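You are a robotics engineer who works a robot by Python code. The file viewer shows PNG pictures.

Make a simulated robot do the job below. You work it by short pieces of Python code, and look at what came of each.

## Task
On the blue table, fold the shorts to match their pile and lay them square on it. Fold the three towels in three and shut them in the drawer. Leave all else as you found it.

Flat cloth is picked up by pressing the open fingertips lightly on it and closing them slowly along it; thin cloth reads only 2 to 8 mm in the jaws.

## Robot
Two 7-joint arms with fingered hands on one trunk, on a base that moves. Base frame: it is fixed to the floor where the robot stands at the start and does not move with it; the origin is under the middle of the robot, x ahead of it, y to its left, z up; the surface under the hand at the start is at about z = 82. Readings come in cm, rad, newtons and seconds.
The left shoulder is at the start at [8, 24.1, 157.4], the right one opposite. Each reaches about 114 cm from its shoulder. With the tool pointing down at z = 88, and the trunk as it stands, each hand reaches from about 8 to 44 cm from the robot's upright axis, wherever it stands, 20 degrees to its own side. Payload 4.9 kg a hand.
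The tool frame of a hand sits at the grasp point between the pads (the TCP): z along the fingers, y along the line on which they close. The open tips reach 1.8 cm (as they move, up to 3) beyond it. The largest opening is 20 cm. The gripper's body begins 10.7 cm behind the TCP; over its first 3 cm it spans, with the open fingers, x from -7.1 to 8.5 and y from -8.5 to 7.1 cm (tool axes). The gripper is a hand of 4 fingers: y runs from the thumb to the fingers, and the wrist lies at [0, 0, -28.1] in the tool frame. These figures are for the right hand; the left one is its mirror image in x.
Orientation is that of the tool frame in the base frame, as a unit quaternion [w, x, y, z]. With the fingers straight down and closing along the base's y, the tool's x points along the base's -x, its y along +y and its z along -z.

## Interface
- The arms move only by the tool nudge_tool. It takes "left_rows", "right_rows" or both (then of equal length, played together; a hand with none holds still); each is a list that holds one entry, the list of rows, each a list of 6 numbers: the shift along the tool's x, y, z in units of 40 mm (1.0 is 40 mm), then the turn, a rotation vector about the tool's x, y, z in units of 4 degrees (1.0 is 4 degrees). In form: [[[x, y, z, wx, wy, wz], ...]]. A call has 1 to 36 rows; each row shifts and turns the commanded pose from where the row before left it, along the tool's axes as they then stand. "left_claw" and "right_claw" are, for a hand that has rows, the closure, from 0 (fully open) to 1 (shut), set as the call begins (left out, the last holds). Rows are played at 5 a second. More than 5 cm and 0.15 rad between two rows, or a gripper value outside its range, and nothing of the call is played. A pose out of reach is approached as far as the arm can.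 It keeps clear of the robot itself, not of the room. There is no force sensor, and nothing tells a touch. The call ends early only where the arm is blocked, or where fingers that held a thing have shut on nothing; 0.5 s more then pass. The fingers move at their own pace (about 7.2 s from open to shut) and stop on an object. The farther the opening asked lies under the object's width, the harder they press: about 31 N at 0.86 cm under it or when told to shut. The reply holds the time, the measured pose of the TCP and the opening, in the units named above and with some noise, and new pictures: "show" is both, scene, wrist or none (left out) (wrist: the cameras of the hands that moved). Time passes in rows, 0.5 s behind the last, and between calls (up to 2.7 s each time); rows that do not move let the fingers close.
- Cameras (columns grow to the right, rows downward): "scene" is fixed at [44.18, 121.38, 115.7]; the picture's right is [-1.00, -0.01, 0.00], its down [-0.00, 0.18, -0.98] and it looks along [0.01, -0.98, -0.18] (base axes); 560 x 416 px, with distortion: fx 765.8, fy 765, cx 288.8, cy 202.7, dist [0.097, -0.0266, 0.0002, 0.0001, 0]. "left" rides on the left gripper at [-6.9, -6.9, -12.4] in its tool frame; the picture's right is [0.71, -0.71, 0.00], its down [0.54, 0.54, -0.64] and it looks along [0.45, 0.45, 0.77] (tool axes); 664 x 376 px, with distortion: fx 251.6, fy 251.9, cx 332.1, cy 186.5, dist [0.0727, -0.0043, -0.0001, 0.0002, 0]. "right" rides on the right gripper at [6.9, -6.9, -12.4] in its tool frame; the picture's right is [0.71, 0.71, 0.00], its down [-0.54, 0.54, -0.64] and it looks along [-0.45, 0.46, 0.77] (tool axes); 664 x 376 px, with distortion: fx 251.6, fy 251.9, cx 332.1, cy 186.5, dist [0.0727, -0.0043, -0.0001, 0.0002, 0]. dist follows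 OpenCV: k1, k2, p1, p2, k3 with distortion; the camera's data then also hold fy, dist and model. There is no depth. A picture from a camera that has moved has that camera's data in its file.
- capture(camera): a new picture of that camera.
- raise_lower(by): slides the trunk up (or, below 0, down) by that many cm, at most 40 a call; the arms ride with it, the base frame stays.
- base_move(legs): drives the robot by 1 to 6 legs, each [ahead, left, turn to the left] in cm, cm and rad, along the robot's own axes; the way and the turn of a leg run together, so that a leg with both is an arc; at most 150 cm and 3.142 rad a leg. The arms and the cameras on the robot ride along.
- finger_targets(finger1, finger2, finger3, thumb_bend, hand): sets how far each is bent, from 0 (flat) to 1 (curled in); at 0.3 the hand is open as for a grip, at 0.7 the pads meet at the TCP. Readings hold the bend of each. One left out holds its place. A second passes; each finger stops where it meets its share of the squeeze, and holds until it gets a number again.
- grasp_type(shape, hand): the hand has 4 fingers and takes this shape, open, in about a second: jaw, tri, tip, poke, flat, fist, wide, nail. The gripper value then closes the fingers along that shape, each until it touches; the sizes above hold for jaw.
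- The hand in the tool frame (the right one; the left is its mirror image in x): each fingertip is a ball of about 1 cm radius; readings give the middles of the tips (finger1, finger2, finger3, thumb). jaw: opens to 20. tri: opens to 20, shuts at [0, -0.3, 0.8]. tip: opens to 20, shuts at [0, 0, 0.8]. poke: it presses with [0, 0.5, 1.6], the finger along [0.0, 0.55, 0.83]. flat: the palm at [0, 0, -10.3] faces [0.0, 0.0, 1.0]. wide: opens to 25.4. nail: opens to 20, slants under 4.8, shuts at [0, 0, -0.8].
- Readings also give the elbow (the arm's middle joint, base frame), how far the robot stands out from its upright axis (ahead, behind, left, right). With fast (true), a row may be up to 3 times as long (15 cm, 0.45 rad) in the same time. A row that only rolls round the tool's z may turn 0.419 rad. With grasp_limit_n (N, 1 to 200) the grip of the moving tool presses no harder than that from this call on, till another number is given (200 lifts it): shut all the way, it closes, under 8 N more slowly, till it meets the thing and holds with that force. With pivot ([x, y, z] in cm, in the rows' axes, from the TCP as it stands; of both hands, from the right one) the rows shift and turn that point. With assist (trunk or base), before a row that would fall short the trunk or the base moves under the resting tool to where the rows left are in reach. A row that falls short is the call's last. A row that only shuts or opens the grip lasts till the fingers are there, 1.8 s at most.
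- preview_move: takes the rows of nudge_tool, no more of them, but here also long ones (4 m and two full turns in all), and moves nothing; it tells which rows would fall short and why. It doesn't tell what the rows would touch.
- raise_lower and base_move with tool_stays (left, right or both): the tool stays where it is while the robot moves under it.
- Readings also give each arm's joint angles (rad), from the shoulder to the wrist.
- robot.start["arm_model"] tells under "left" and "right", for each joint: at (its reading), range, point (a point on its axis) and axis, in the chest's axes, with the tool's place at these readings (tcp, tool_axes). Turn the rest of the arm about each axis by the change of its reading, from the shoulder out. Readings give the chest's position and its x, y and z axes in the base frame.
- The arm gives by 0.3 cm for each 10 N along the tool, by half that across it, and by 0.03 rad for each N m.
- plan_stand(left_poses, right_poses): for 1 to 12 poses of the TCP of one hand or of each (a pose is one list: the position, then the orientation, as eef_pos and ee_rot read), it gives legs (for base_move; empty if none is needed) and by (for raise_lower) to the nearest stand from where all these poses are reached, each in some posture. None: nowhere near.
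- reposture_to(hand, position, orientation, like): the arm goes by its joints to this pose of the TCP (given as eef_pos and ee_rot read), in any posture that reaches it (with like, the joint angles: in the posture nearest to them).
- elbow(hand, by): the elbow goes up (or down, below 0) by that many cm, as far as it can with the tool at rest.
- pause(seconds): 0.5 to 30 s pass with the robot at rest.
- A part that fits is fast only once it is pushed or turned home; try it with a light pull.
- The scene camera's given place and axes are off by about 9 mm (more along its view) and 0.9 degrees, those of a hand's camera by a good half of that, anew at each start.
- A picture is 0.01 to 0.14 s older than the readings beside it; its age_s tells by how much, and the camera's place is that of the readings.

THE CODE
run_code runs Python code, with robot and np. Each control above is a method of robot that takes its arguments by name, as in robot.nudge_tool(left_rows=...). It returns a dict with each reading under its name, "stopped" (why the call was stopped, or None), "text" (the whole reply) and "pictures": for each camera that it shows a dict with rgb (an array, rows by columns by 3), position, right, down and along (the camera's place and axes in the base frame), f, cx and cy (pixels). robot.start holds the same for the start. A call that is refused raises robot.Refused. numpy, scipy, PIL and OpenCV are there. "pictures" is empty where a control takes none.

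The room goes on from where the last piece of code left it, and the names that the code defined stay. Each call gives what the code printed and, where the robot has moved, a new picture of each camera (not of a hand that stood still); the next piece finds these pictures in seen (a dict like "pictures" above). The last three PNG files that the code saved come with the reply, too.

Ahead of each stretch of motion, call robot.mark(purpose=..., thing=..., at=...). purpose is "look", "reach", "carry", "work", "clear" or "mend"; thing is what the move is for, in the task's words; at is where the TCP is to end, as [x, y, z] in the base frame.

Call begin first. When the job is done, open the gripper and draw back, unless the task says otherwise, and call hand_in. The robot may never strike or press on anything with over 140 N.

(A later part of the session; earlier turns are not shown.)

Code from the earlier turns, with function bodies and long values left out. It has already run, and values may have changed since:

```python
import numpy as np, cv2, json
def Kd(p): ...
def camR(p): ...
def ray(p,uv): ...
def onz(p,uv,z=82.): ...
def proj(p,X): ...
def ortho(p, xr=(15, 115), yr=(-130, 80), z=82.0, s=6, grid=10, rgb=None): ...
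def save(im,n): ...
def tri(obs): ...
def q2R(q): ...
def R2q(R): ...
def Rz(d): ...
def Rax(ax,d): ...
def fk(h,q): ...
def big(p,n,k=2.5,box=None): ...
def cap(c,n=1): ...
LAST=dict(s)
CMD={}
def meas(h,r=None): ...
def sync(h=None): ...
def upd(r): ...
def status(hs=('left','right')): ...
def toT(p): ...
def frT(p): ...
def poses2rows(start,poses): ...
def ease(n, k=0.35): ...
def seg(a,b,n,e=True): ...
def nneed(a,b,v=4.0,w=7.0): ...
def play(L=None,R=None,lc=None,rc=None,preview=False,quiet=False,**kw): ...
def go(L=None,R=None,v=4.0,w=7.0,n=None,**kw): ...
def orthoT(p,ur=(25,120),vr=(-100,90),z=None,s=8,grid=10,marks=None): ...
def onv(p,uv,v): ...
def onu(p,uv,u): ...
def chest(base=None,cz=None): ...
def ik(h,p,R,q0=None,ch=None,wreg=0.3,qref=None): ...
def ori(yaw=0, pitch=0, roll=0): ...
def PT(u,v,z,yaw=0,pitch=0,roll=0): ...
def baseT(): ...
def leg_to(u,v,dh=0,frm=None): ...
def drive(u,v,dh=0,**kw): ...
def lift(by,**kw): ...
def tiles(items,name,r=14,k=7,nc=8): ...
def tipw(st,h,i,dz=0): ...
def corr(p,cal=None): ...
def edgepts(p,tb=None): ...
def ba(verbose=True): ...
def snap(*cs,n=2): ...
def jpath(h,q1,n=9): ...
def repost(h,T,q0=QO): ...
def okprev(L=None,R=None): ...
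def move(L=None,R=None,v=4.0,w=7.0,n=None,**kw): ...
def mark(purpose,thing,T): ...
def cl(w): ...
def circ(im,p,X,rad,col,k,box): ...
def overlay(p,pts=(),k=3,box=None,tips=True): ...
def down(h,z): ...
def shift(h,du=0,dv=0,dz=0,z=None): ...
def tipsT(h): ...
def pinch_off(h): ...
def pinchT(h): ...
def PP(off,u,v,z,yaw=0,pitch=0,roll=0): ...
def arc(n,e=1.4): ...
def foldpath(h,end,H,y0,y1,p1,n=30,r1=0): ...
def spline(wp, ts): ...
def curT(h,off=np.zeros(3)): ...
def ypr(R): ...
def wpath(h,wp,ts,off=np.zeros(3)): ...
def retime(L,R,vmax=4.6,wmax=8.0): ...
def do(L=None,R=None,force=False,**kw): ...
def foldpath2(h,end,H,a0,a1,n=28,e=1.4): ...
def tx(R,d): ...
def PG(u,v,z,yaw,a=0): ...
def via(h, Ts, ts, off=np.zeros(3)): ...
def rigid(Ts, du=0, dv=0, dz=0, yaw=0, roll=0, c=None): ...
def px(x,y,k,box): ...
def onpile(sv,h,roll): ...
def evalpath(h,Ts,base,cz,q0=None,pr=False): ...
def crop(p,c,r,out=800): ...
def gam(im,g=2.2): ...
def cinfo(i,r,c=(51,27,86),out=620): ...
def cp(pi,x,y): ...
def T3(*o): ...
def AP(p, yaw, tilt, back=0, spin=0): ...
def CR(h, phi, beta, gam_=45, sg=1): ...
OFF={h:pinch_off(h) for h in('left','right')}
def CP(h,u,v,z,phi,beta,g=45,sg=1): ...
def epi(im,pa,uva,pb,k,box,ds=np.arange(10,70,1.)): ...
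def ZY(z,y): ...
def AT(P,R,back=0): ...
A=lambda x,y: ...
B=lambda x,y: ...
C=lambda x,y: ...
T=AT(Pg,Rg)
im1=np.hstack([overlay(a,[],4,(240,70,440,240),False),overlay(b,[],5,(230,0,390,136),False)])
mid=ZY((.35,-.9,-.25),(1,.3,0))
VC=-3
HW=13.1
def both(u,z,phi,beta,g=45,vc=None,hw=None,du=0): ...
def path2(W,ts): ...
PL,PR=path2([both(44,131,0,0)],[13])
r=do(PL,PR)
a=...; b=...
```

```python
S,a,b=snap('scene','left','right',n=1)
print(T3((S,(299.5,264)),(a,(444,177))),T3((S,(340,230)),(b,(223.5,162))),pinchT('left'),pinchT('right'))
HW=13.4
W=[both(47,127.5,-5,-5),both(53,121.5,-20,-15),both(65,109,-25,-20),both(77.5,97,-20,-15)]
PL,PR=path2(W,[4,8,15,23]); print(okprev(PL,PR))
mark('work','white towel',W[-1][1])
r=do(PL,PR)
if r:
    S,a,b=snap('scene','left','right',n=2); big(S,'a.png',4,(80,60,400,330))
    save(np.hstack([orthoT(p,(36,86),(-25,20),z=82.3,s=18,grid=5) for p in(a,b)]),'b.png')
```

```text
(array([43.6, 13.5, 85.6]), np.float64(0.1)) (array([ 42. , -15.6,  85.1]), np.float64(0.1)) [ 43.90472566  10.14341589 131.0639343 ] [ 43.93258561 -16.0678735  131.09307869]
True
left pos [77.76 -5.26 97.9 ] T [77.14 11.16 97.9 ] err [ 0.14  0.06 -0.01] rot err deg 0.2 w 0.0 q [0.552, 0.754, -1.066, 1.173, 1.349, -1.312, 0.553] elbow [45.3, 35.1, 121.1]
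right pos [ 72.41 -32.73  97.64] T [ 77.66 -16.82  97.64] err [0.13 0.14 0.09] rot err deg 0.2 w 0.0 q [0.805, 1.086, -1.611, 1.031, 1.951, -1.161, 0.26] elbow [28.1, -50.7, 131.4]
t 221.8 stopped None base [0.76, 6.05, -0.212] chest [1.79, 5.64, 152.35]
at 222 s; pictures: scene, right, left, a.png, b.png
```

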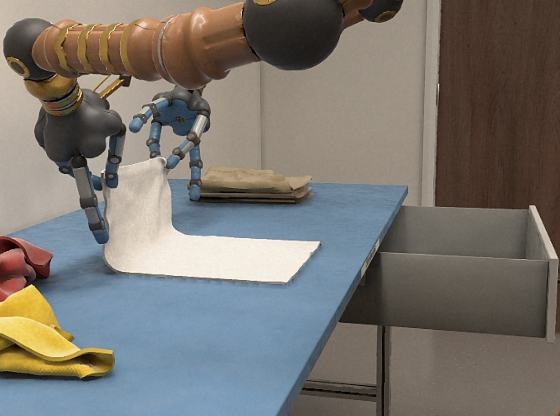

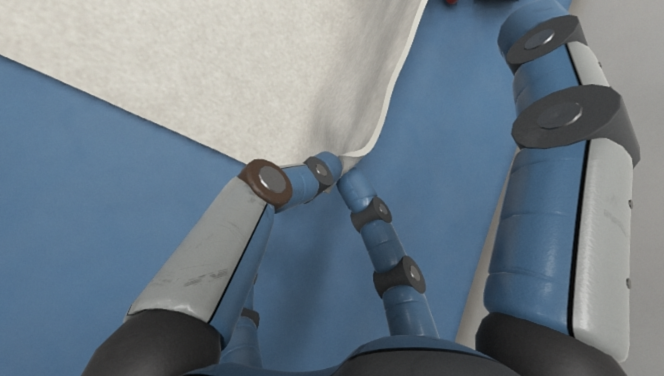

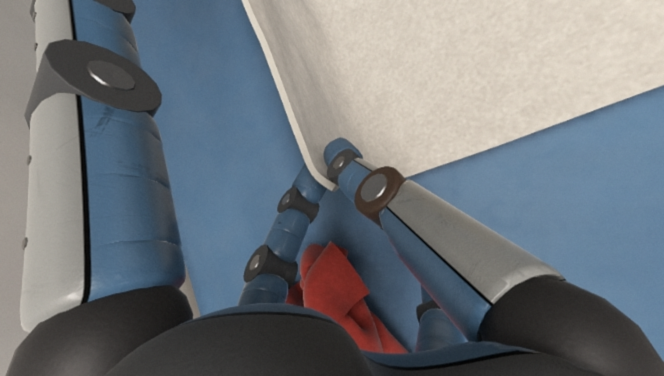

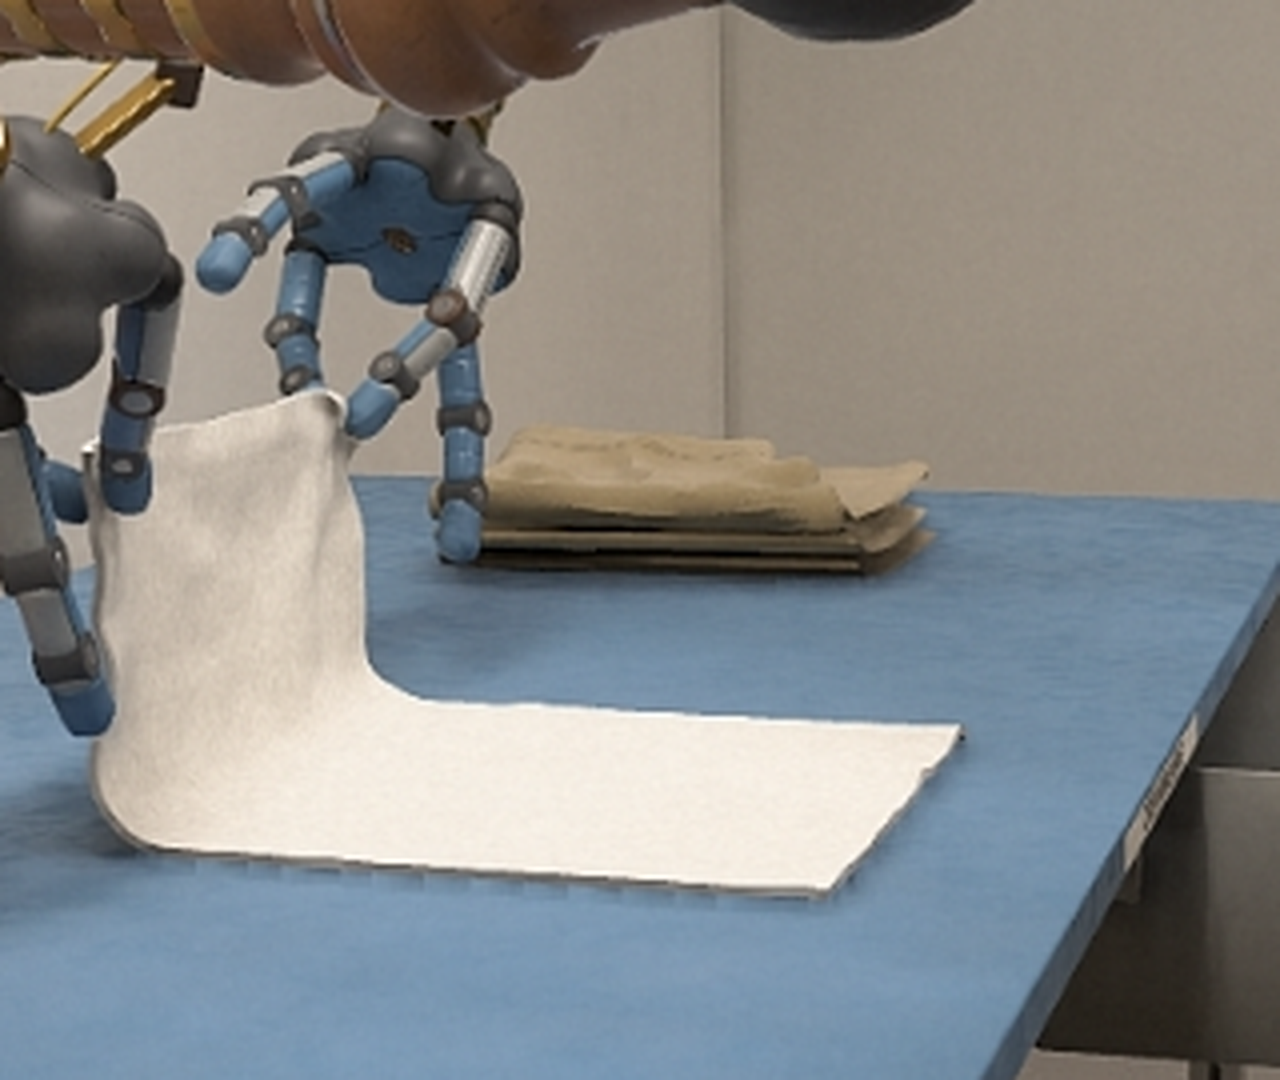

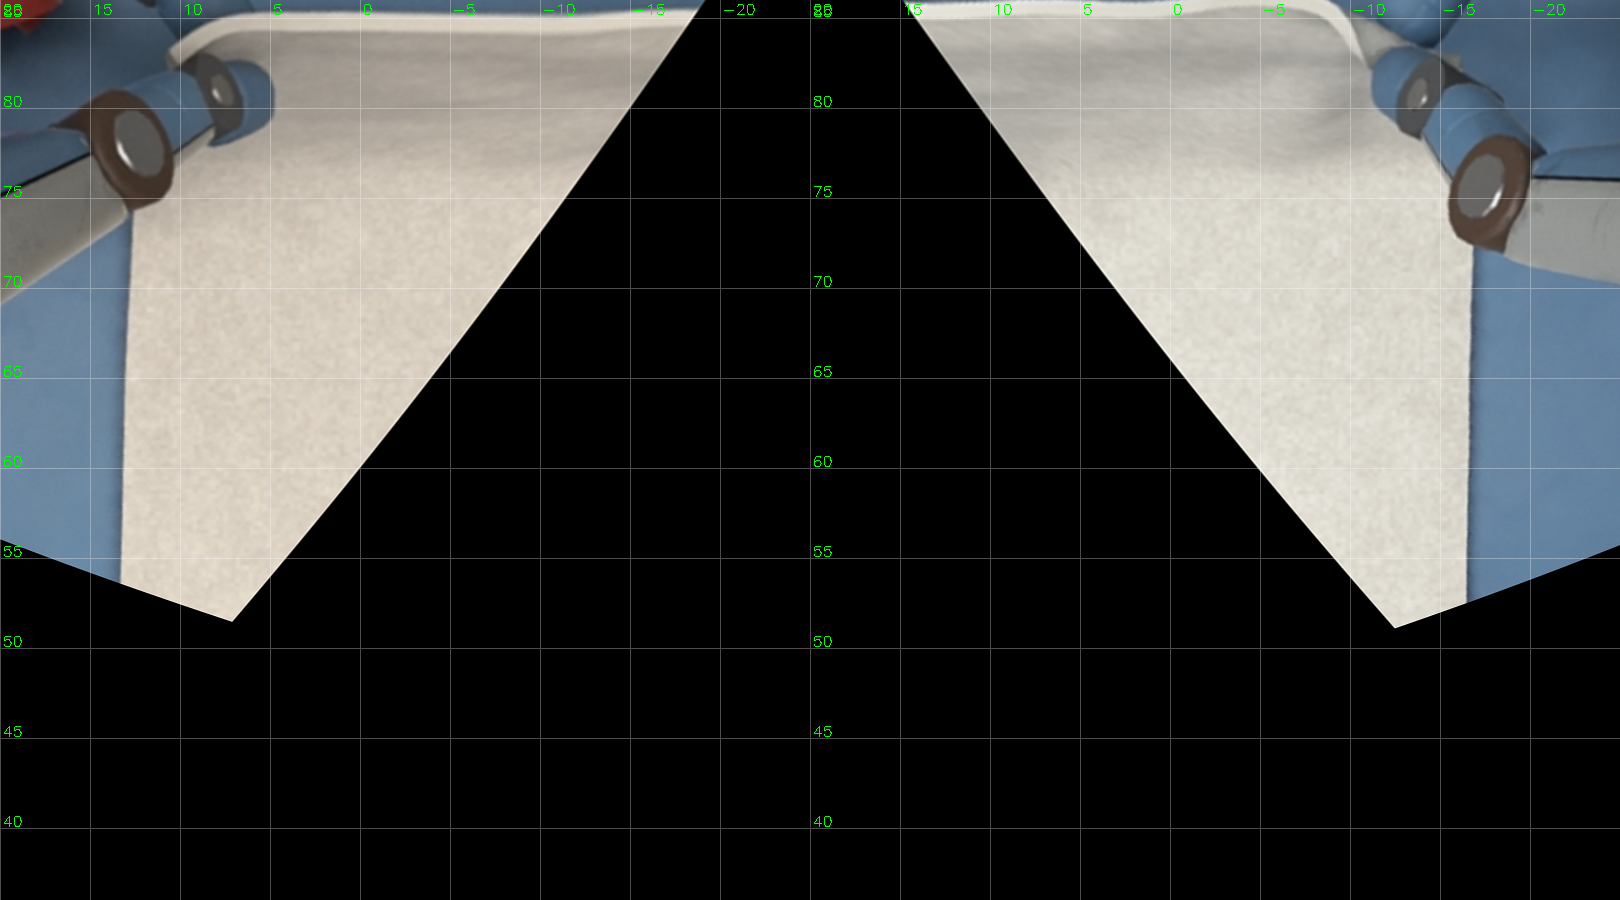

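```python
Bc=toT(onz(S,[px(828,890,4,(80,60)),px(963,728,4,(80,60))],82.35));print(Bc.round(1))
uB=Bc[:,0].mean(); du=(Bc[0,0]-Bc[1,0])/2*0.9+0.2; print(uB,du)
uf=uB+19.8; vc=-2.1
W=[both(74,96.3,10,5,vc=-2.8),both(68.5,92,45,30,vc=-2.4,du=du/2),both(uf+1.2,86.6,80,58,vc=vc,du=du),both(uf,84.6,90,65,vc=vc,du=du)]
PL,PR=path2(W,[5,10,15,19])
mark('work','white towel',W[-1][1])
r=do(PL,PR)
if r:
    S,a,b=snap('scene','left','right',n=2); big(S,'a.png',5,(100,130,380,310))
    save(np.hstack([orthoT(p,(42,86),(-25,20),z=82.8,s=18,grid=5) for p in(a,b)]),'b.png')
```

```text
[[ 45.8  12.8  82.4]
 [ 46.1 -16.9  82.4]]
45.94738294495283 0.0680760451468437
left pos [66.25 -2.04 85.46] T [65.21 11.89 85.46] err [ 0.05 -0.07  0.05] rot err deg 0.3 w 0.0 q [0.963, 0.496, -1.621, 1.648, 0.536, -1.176, -0.101] elbow [32.1, 39.2, 113.0]
right pos [ 60.85 -28.97  85.57] T [ 65.57 -15.57  85.57] err [0.08 0.13 0.21] rot err deg 0.6 w 0.0 q [1.101, 1.004, -2.025, 1.655, 0.922, -0.796, 0.014] elbow [16.7, -53.9, 126.8]
t 226.4 stopped None base [0.76, 6.05, -0.212] chest [1.47, 5.68, 152.38]
at 227 s; pictures: scene, right, left, a.png, b.png
```

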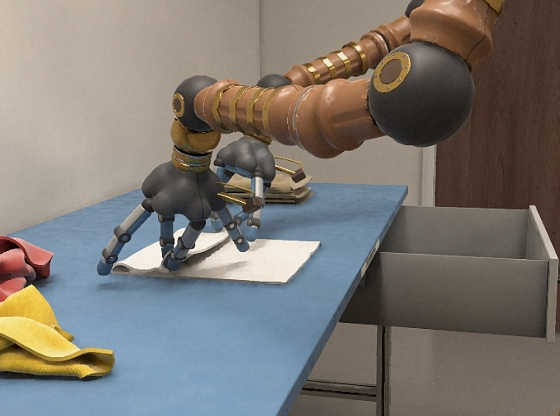

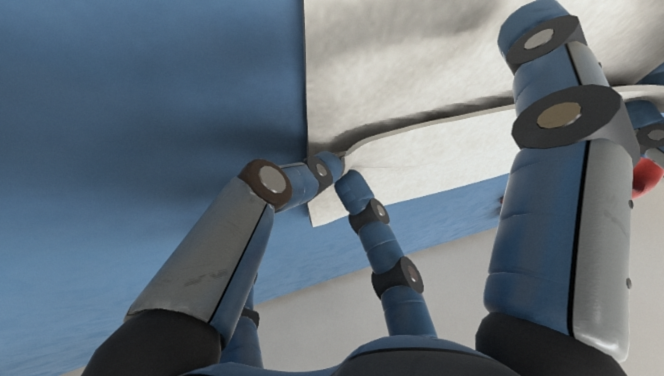

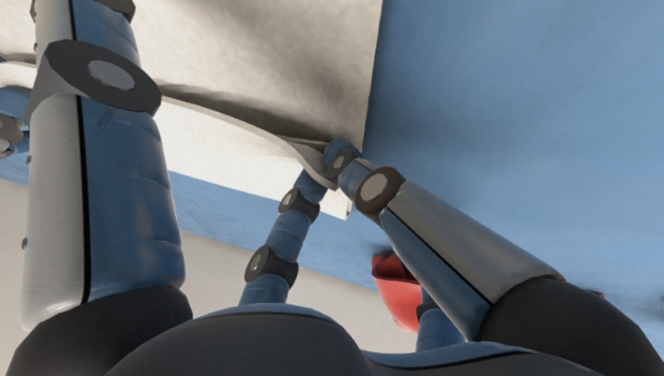

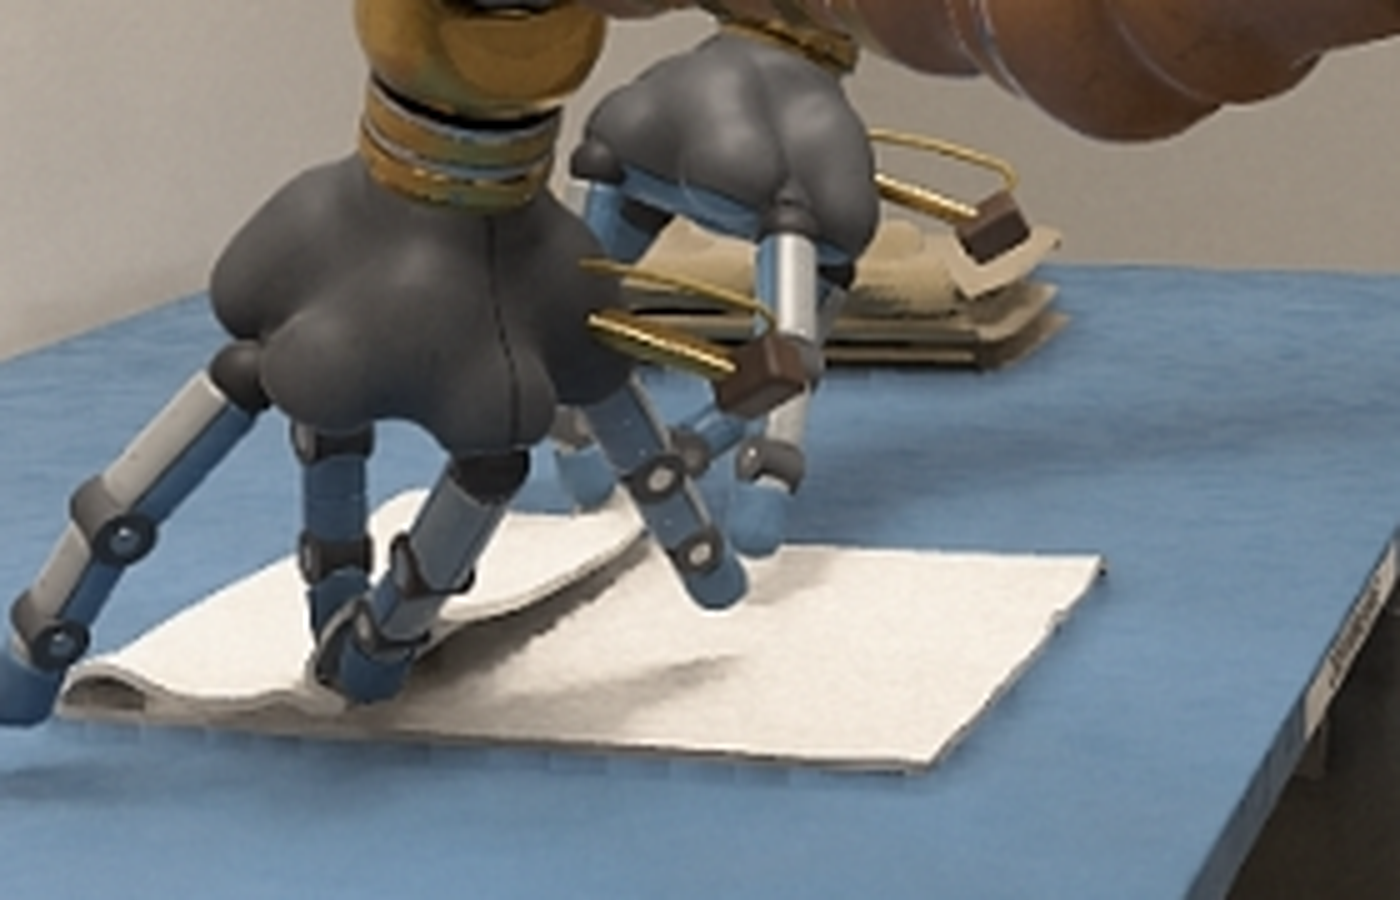

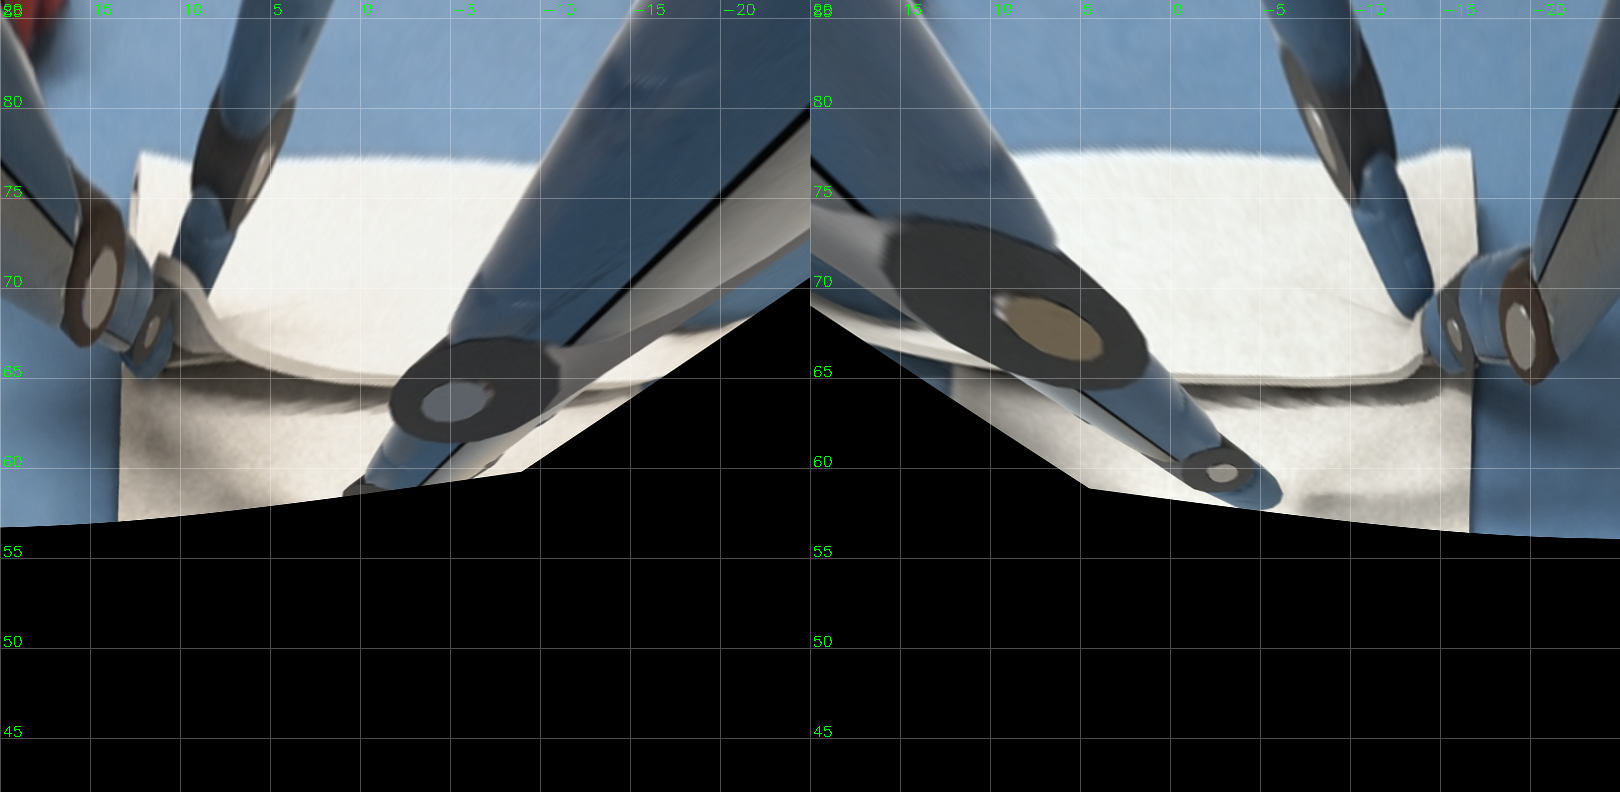

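```python
print('fold',onv(S,[px(62,700,5,(100,130))],12.6).round(1))
def cornerpose(h,C,z,inset=2.0,g=45,far=1,a=-2):
    # top pinch along the bisector of a near corner C=(u,v): thumb outside, finger2 on the cloth
    yaw=-g if h=='left' else g; d=np.array([np.cos(np.radians(yaw)),np.sin(np.radians(yaw))])
    return PG(*(np.array(C[:2])+inset*d),z,yaw,a)
W=[both(uf-1.0,84.7,90,70,vc=vc)]
PL,PR=path2(W,[3]); r=do(PL,PR,quiet=True)
W=[both(uf-1.6,85.8,90,82,vc=vc,hw=HW+.4),both(uf-3,89,90,88,vc=vc,hw=HW+.6),(cornerpose('left',Bc[0],89),cornerpose('right',Bc[1],89))]
PL,PR=path2(W,[7,11,19])
mark('reach','white towel',W[-1][1])
r=do(PL,PR,lc=cl(4),rc=cl(4))
if r:
    S,a,b=snap('scene','left','right',n=2); big(S,'a.png',5,(100,130,380,310))
    mk=[toT(x) for x in down('left',82)+down('right',82)]
    save(np.hstack([orthoT(p,(38,82),(-25,20),z=82.4,s=18,grid=5,marks=mk) for p in(a,b)]),'b.png')
```

```text
fold [[75.8 12.6 82.7]]
left pos [48.5   1.18 89.11] T [47.18 11.32 89.11] err [-0.06 -0.07  0.11] rot err deg 0.3 w 4.05 q [1.011, 0.515, -1.866, 1.955, 0.492, -1.728, 0.222] elbow [31.4, 40.1, 112.9]
right pos [ 43.15 -25.03  89.09] T [ 47.44 -15.43  89.09] err [-0.06  0.04  0.09] rot err deg 0.4 w 3.96 q [1.091, 1.121, -2.182, 2.039, 0.853, -1.262, 0.412] elbow [17.4, -56.31, 130.8]
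t 232.4 stopped None base [0.76, 6.05, -0.212] chest [1.41, 5.69, 152.39]
at 232 s; pictures: scene, right, left, a.png, b.png
```

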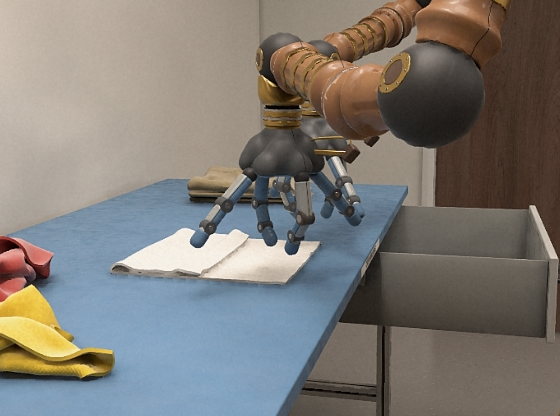

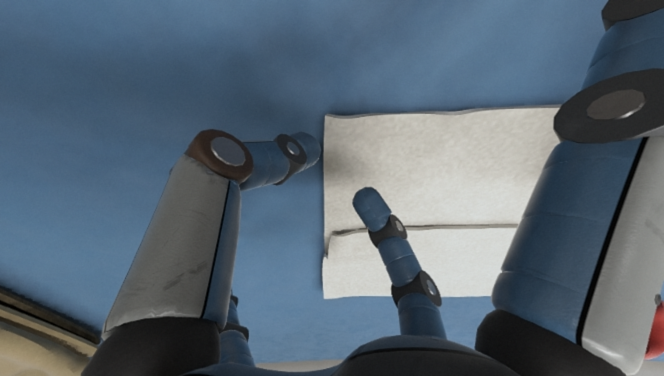

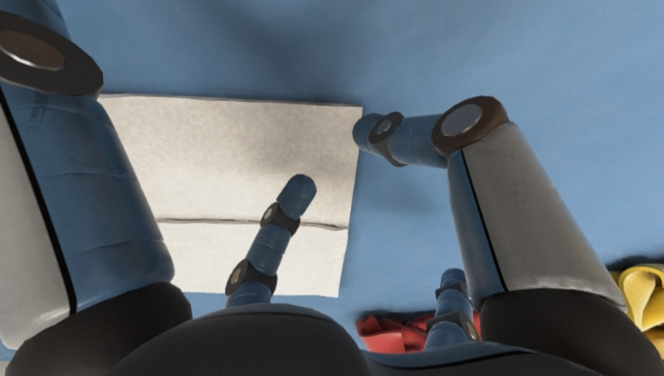

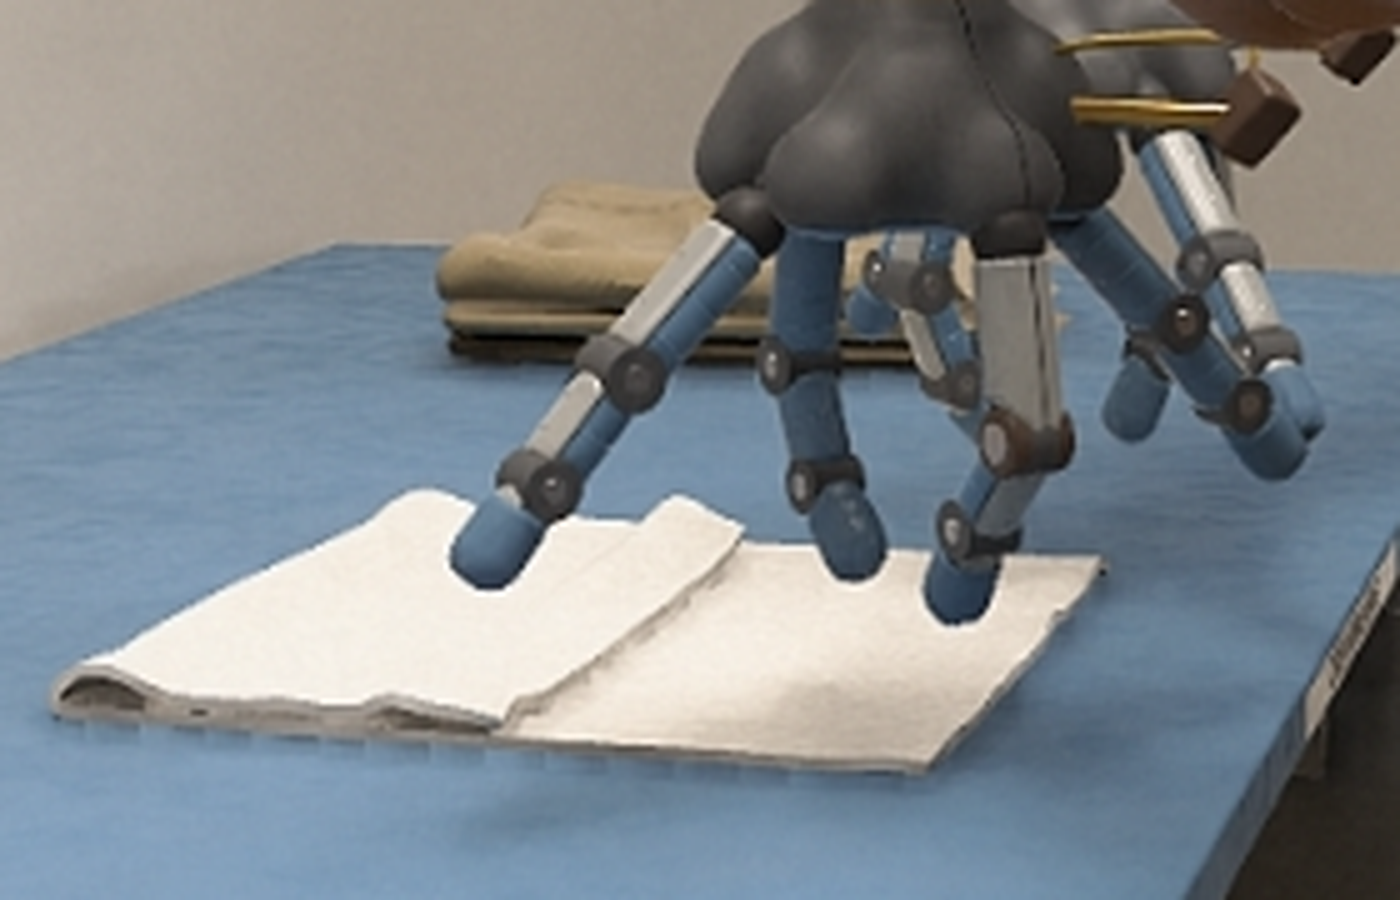

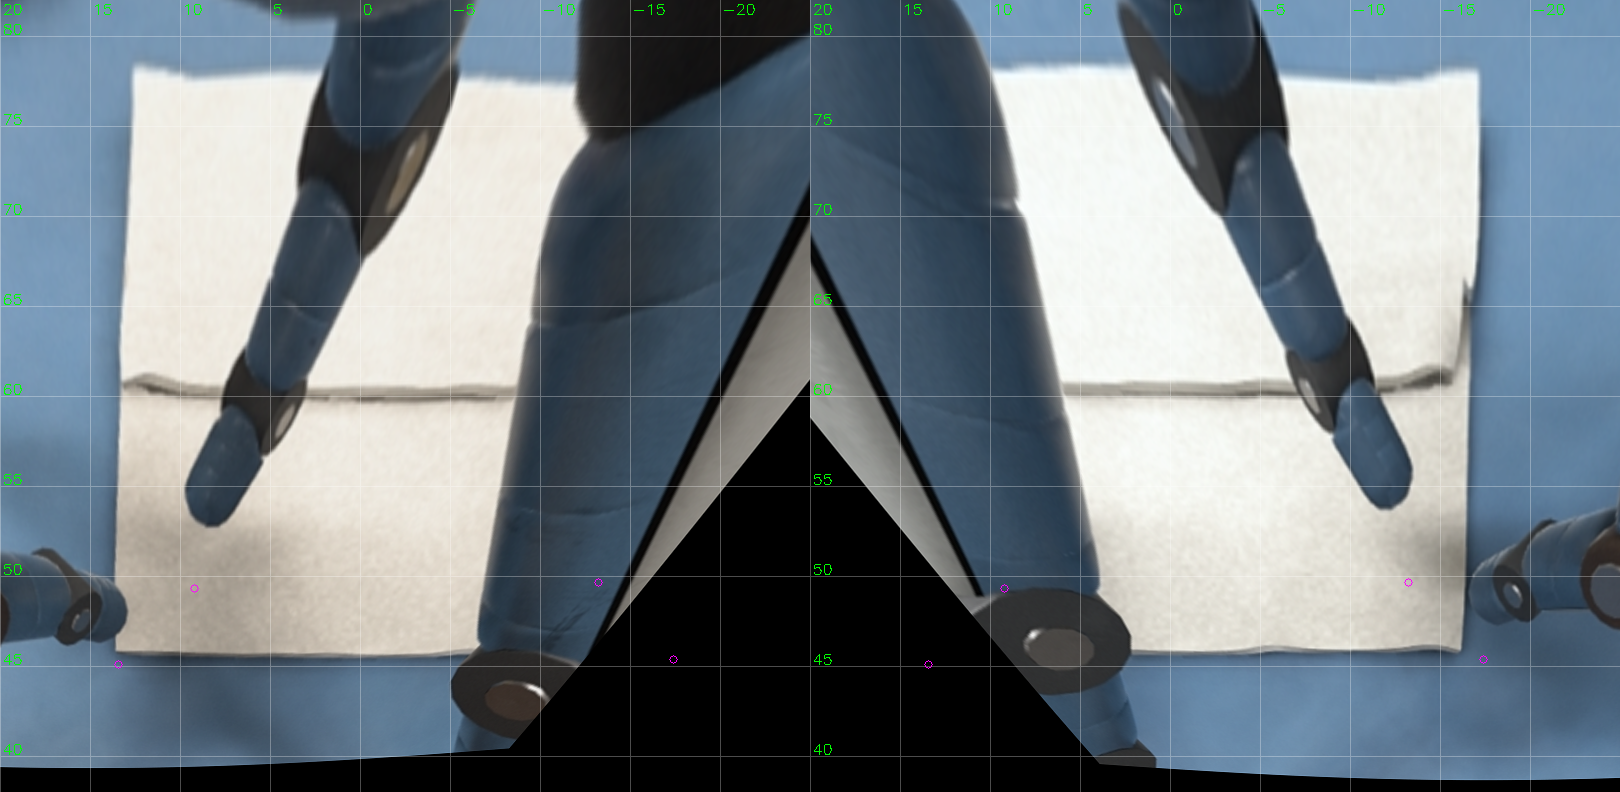

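```python
def pinch_corners(CL,CR_,thing):
    TL=cornerpose('left',CL,83.93);TR=cornerpose('right',CR_,83.93)
    mark('reach',thing,TR)
    r=move(TL,TR,n=7,quiet=True); print(tipsT('left'),tipsT('right'))
    r=play(seg(CMD['left'],shift('left',dz=-.1),9),seg(CMD['right'],shift('right',dz=-.1),9),lc=1,rc=1)
    print(tipsT('left'),tipsT('right'))
    for h in OFF: OFF[h]=pinch_off(h)
    a,b=snap('left','right',n=2)
    save(gam(np.hstack([overlay(a,[],4,(230,70,450,240),False),overlay(b,[],4,(230,70,450,240),False)]),1.8),'a.png')
pinch_corners((45.8,13.6),(45.8,-16.2),'white towel')
```

```text
[[49.33, 9.92, 83.39], [45.12, 14.19, 83.15]] [[49.34, -12.52, 83.44], [45.18, -16.73, 83.13]]
left pos [48.7   1.92 83.91] T [47.22 12.09 83.91] err [-0.02 -0.1   0.08] rot err deg 0.4 w 0.83 q [1.052, 0.513, -1.939, 1.855, 0.469, -1.607, 0.194] elbow [30.5, 40.6, 112.7]
right pos [ 43.08 -24.26  83.94] T [ 47.21 -14.69  83.94] err [0.01 0.09 0.11] rot err deg 0.6 w 0.51 q [1.073, 1.052, -2.229, 1.936, 0.796, -1.204, 0.394] elbow [17.5, -54.5, 128.1]
t 239.4 stopped None base [0.76, 6.05, -0.212] chest [1.44, 5.7, 152.39]
[[48.54, 10.81, 83.45], [47.09, 12.18, 83.24]] [[48.34, -13.42, 83.34], [46.96, -14.89, 83.22]]
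at 239 s; pictures: scene, right, left, a.png
```

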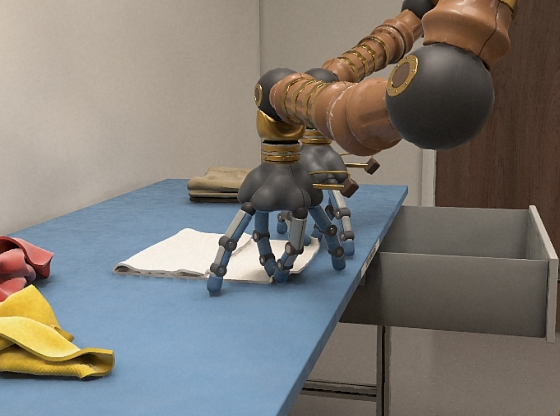

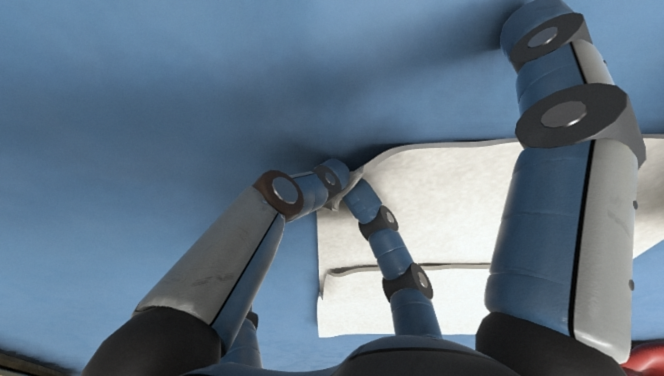

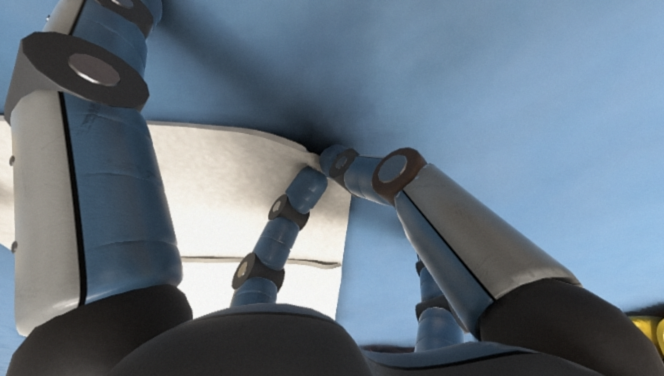

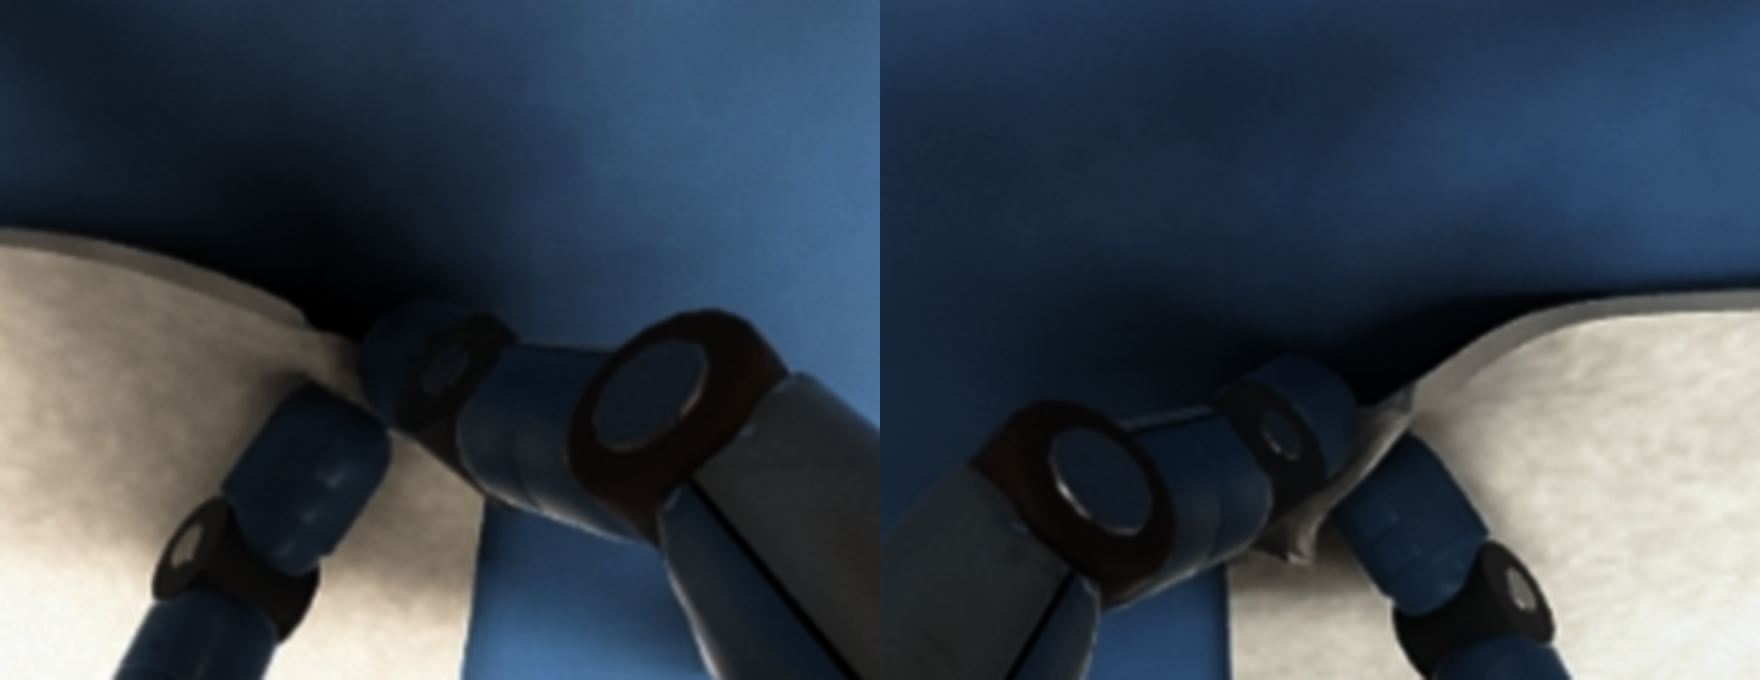

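```python
def fold_over(uend,vl,vr,H,zend=85.1,n=20,dul=0):
    out=[]
    f,z=arc(n)
    for h,ve,sg,ue in(('left',vl,-1,uend+dul),('right',vr,1,uend-dul)):
        p0=curT(h,OFF[h]); e=np.array([ue,ve,zend]); P=[]
        for s_,b_ in zip(f,z):
            R=tx(ori(sg*45*np.cos(np.pi*s_),0,sg*25*np.sin(np.pi*s_)),-2+17*s_)
            P.append((frT(p0+(e-p0)*s_+[0,0,H*b_])-R@OFF[h],R))
        out.append(P)
    return out
PL,PR=fold_over(70.0,10.9,-14.7,8.5)
mark('work','white towel',PR[-1])
r=do(PL,PR)
if r:
    S,a,b=snap('scene','left','right',n=2); big(S,'a.png',6,(70,150,330,310))
    save(np.hstack([orthoT(p,(50,86),(-25,20),z=83.2,s=18,grid=5) for p in(a,b)]),'b.png')
```

```text
left pos [70.28 -4.35 85.91] T [69.63 10.48 85.91] err [0.08 0.02 0.02] rot err deg 0.3 w 0.83 q [0.305, 0.728, -1.072, 1.065, 0.883, -1.538, 1.349] elbow [45.3, 27.1, 120.3]
right pos [ 65.15 -28.63  86.07] T [ 69.7  -14.34  86.07] err [0.09 0.07 0.13] rot err deg 0.5 w 0.51 q [0.656, 1.04, -1.731, 1.141, 1.396, -1.276, 1.3] elbow [31.6, -45.9, 129.2]
t 244.3 stopped None base [0.76, 6.05, -0.212] chest [1.76, 5.63, 152.33]
at 244 s; pictures: scene, right, left, a.png, b.png
```

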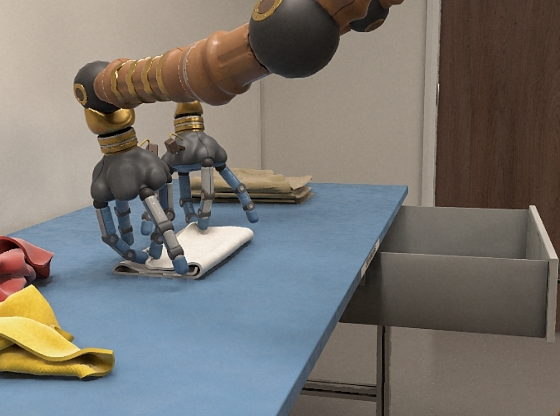

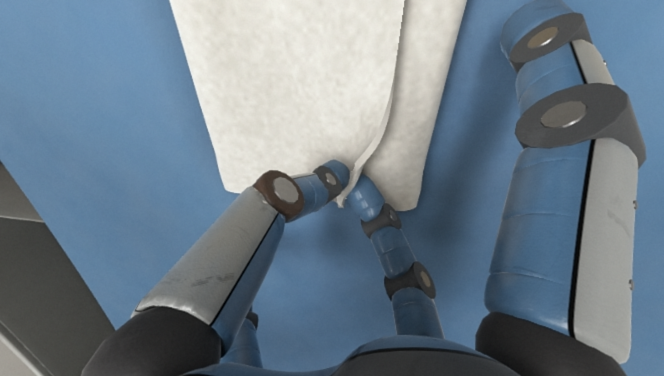

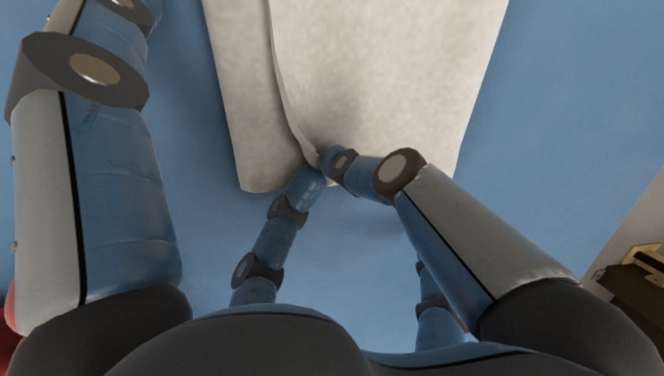

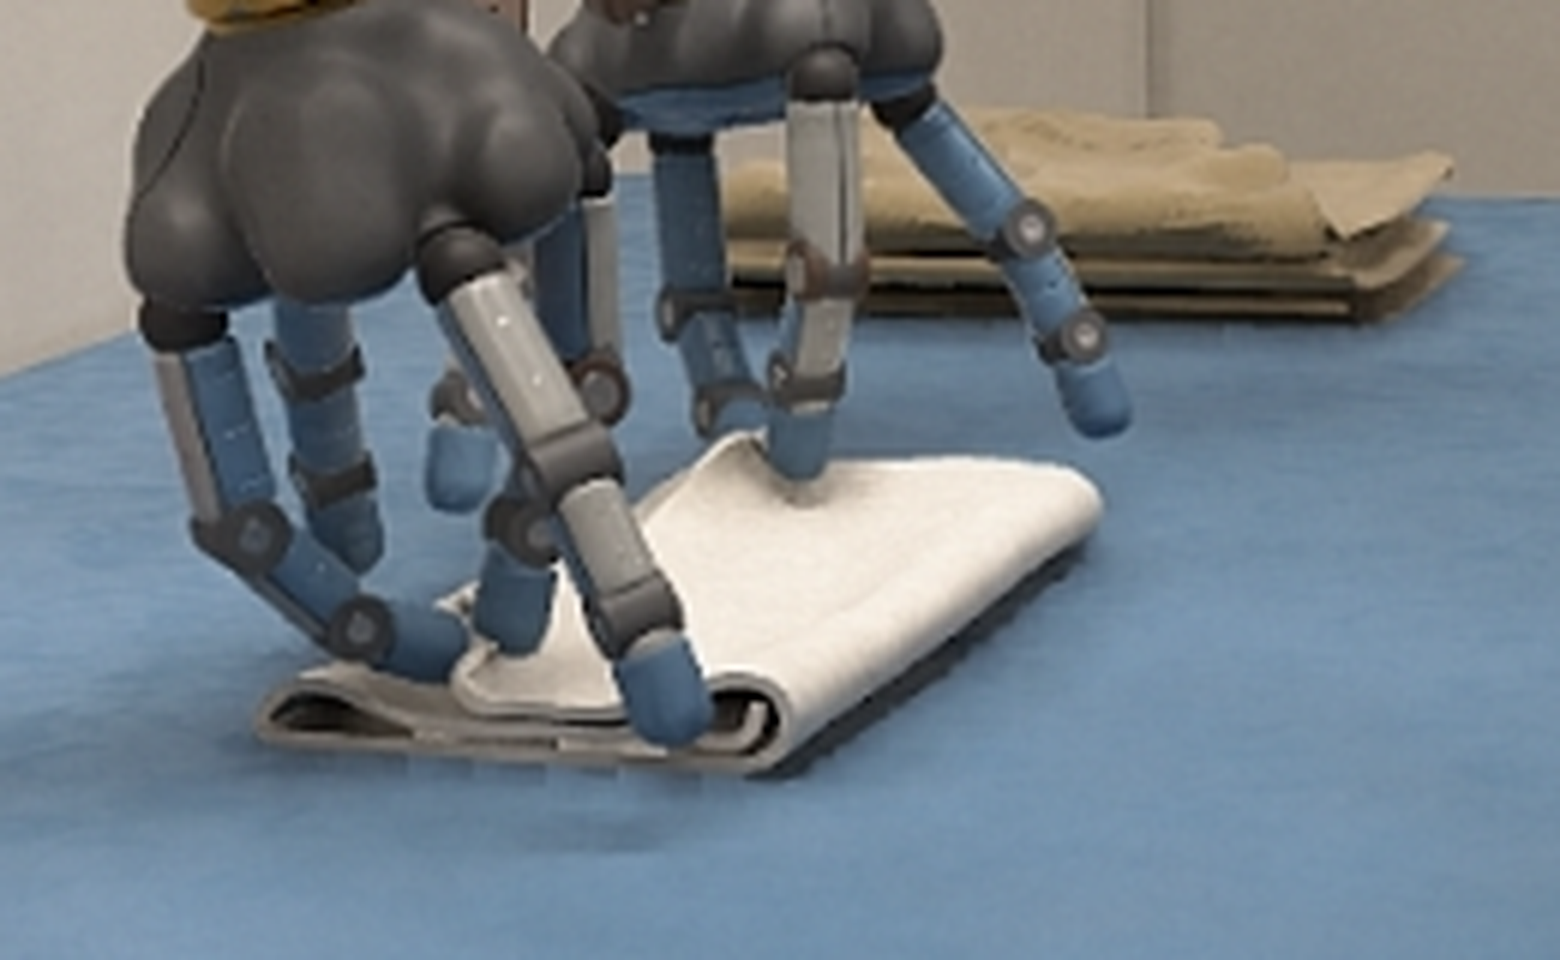

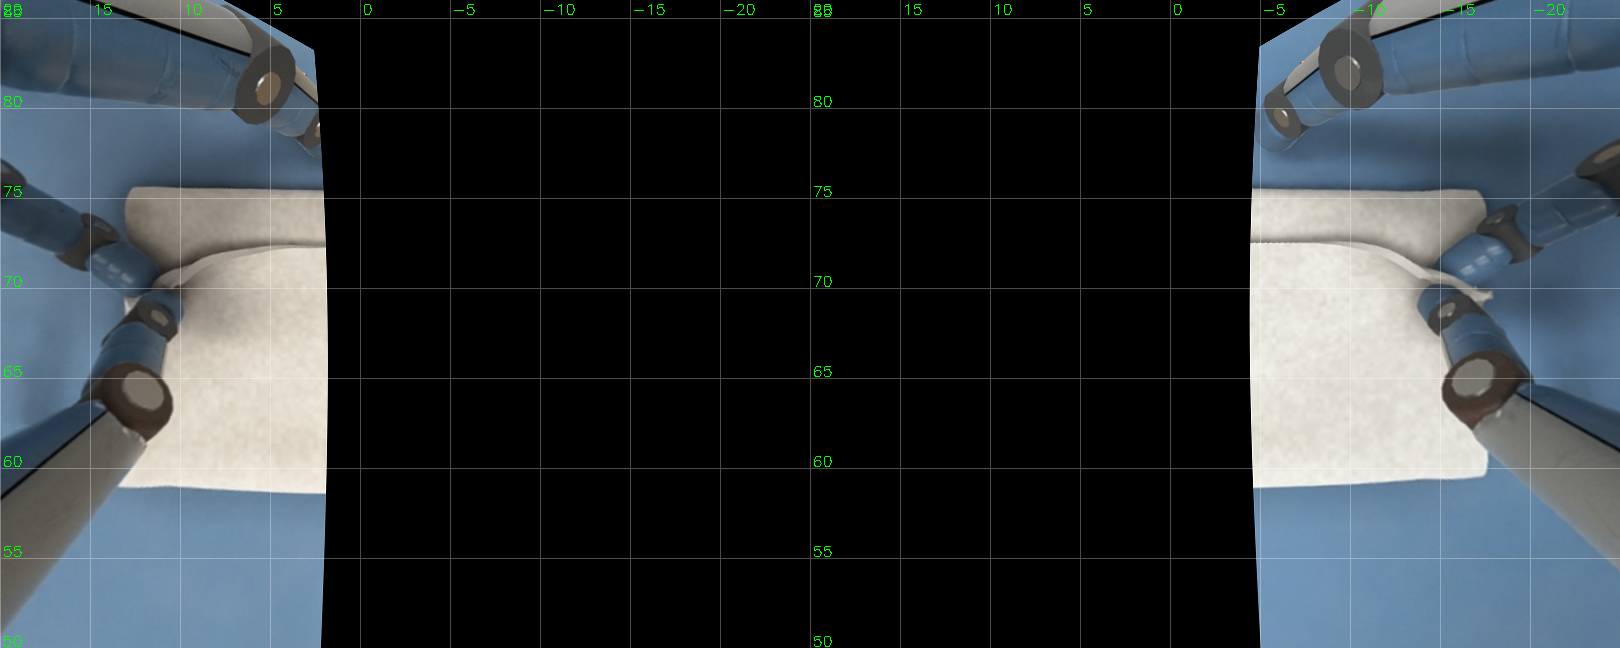

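```python
import inspect
status()
```

```text
left pos [70.28 -4.35 85.91] T [69.63 10.48 85.91] err [0.08 0.02 0.02] rot err deg 0.3 w 0.83 q [0.305, 0.728, -1.072, 1.065, 0.883, -1.538, 1.349] elbow [45.3, 27.1, 120.3]
right pos [ 65.15 -28.63  86.07] T [ 69.7  -14.34  86.07] err [0.09 0.07 0.13] rot err deg 0.5 w 0.51 q [0.656, 1.04, -1.731, 1.141, 1.396, -1.276, 1.3] elbow [31.6, -45.9, 129.2]
t 244.3 stopped None base [0.76, 6.05, -0.212] chest [1.76, 5.63, 152.33]
at 244 s; pictures: none, as the robot has not moved
```

```python
s,a,b=snap('scene','left','right',n=2)
save(gam(np.hstack([orthoT(a,(45,90),(-25,25),83,14,5),orthoT(b,(45,90),(-25,25),83,14,5)]),1.4),'a.png')
save(np.hstack([a['rgb'],b['rgb']]),'b.png')
save(cv2.resize(s['rgb'],None,fx=2.5,fy=2.5,interpolation=cv2.INTER_CUBIC),'c.png')
print(tipsT('left'),tipsT('right'),OFF)
```

```text
[[70.88, 11.5, 84.91], [69.4, 10.22, 85.32]] [[71.0, -14.99, 85.06], [69.43, -14.09, 85.38]] {'left': array([0.005, 0.82 , 0.595]), 'right': array([0.065, 0.66 , 0.69 ])}
at 244 s; pictures: a.png, b.png, c.png
```

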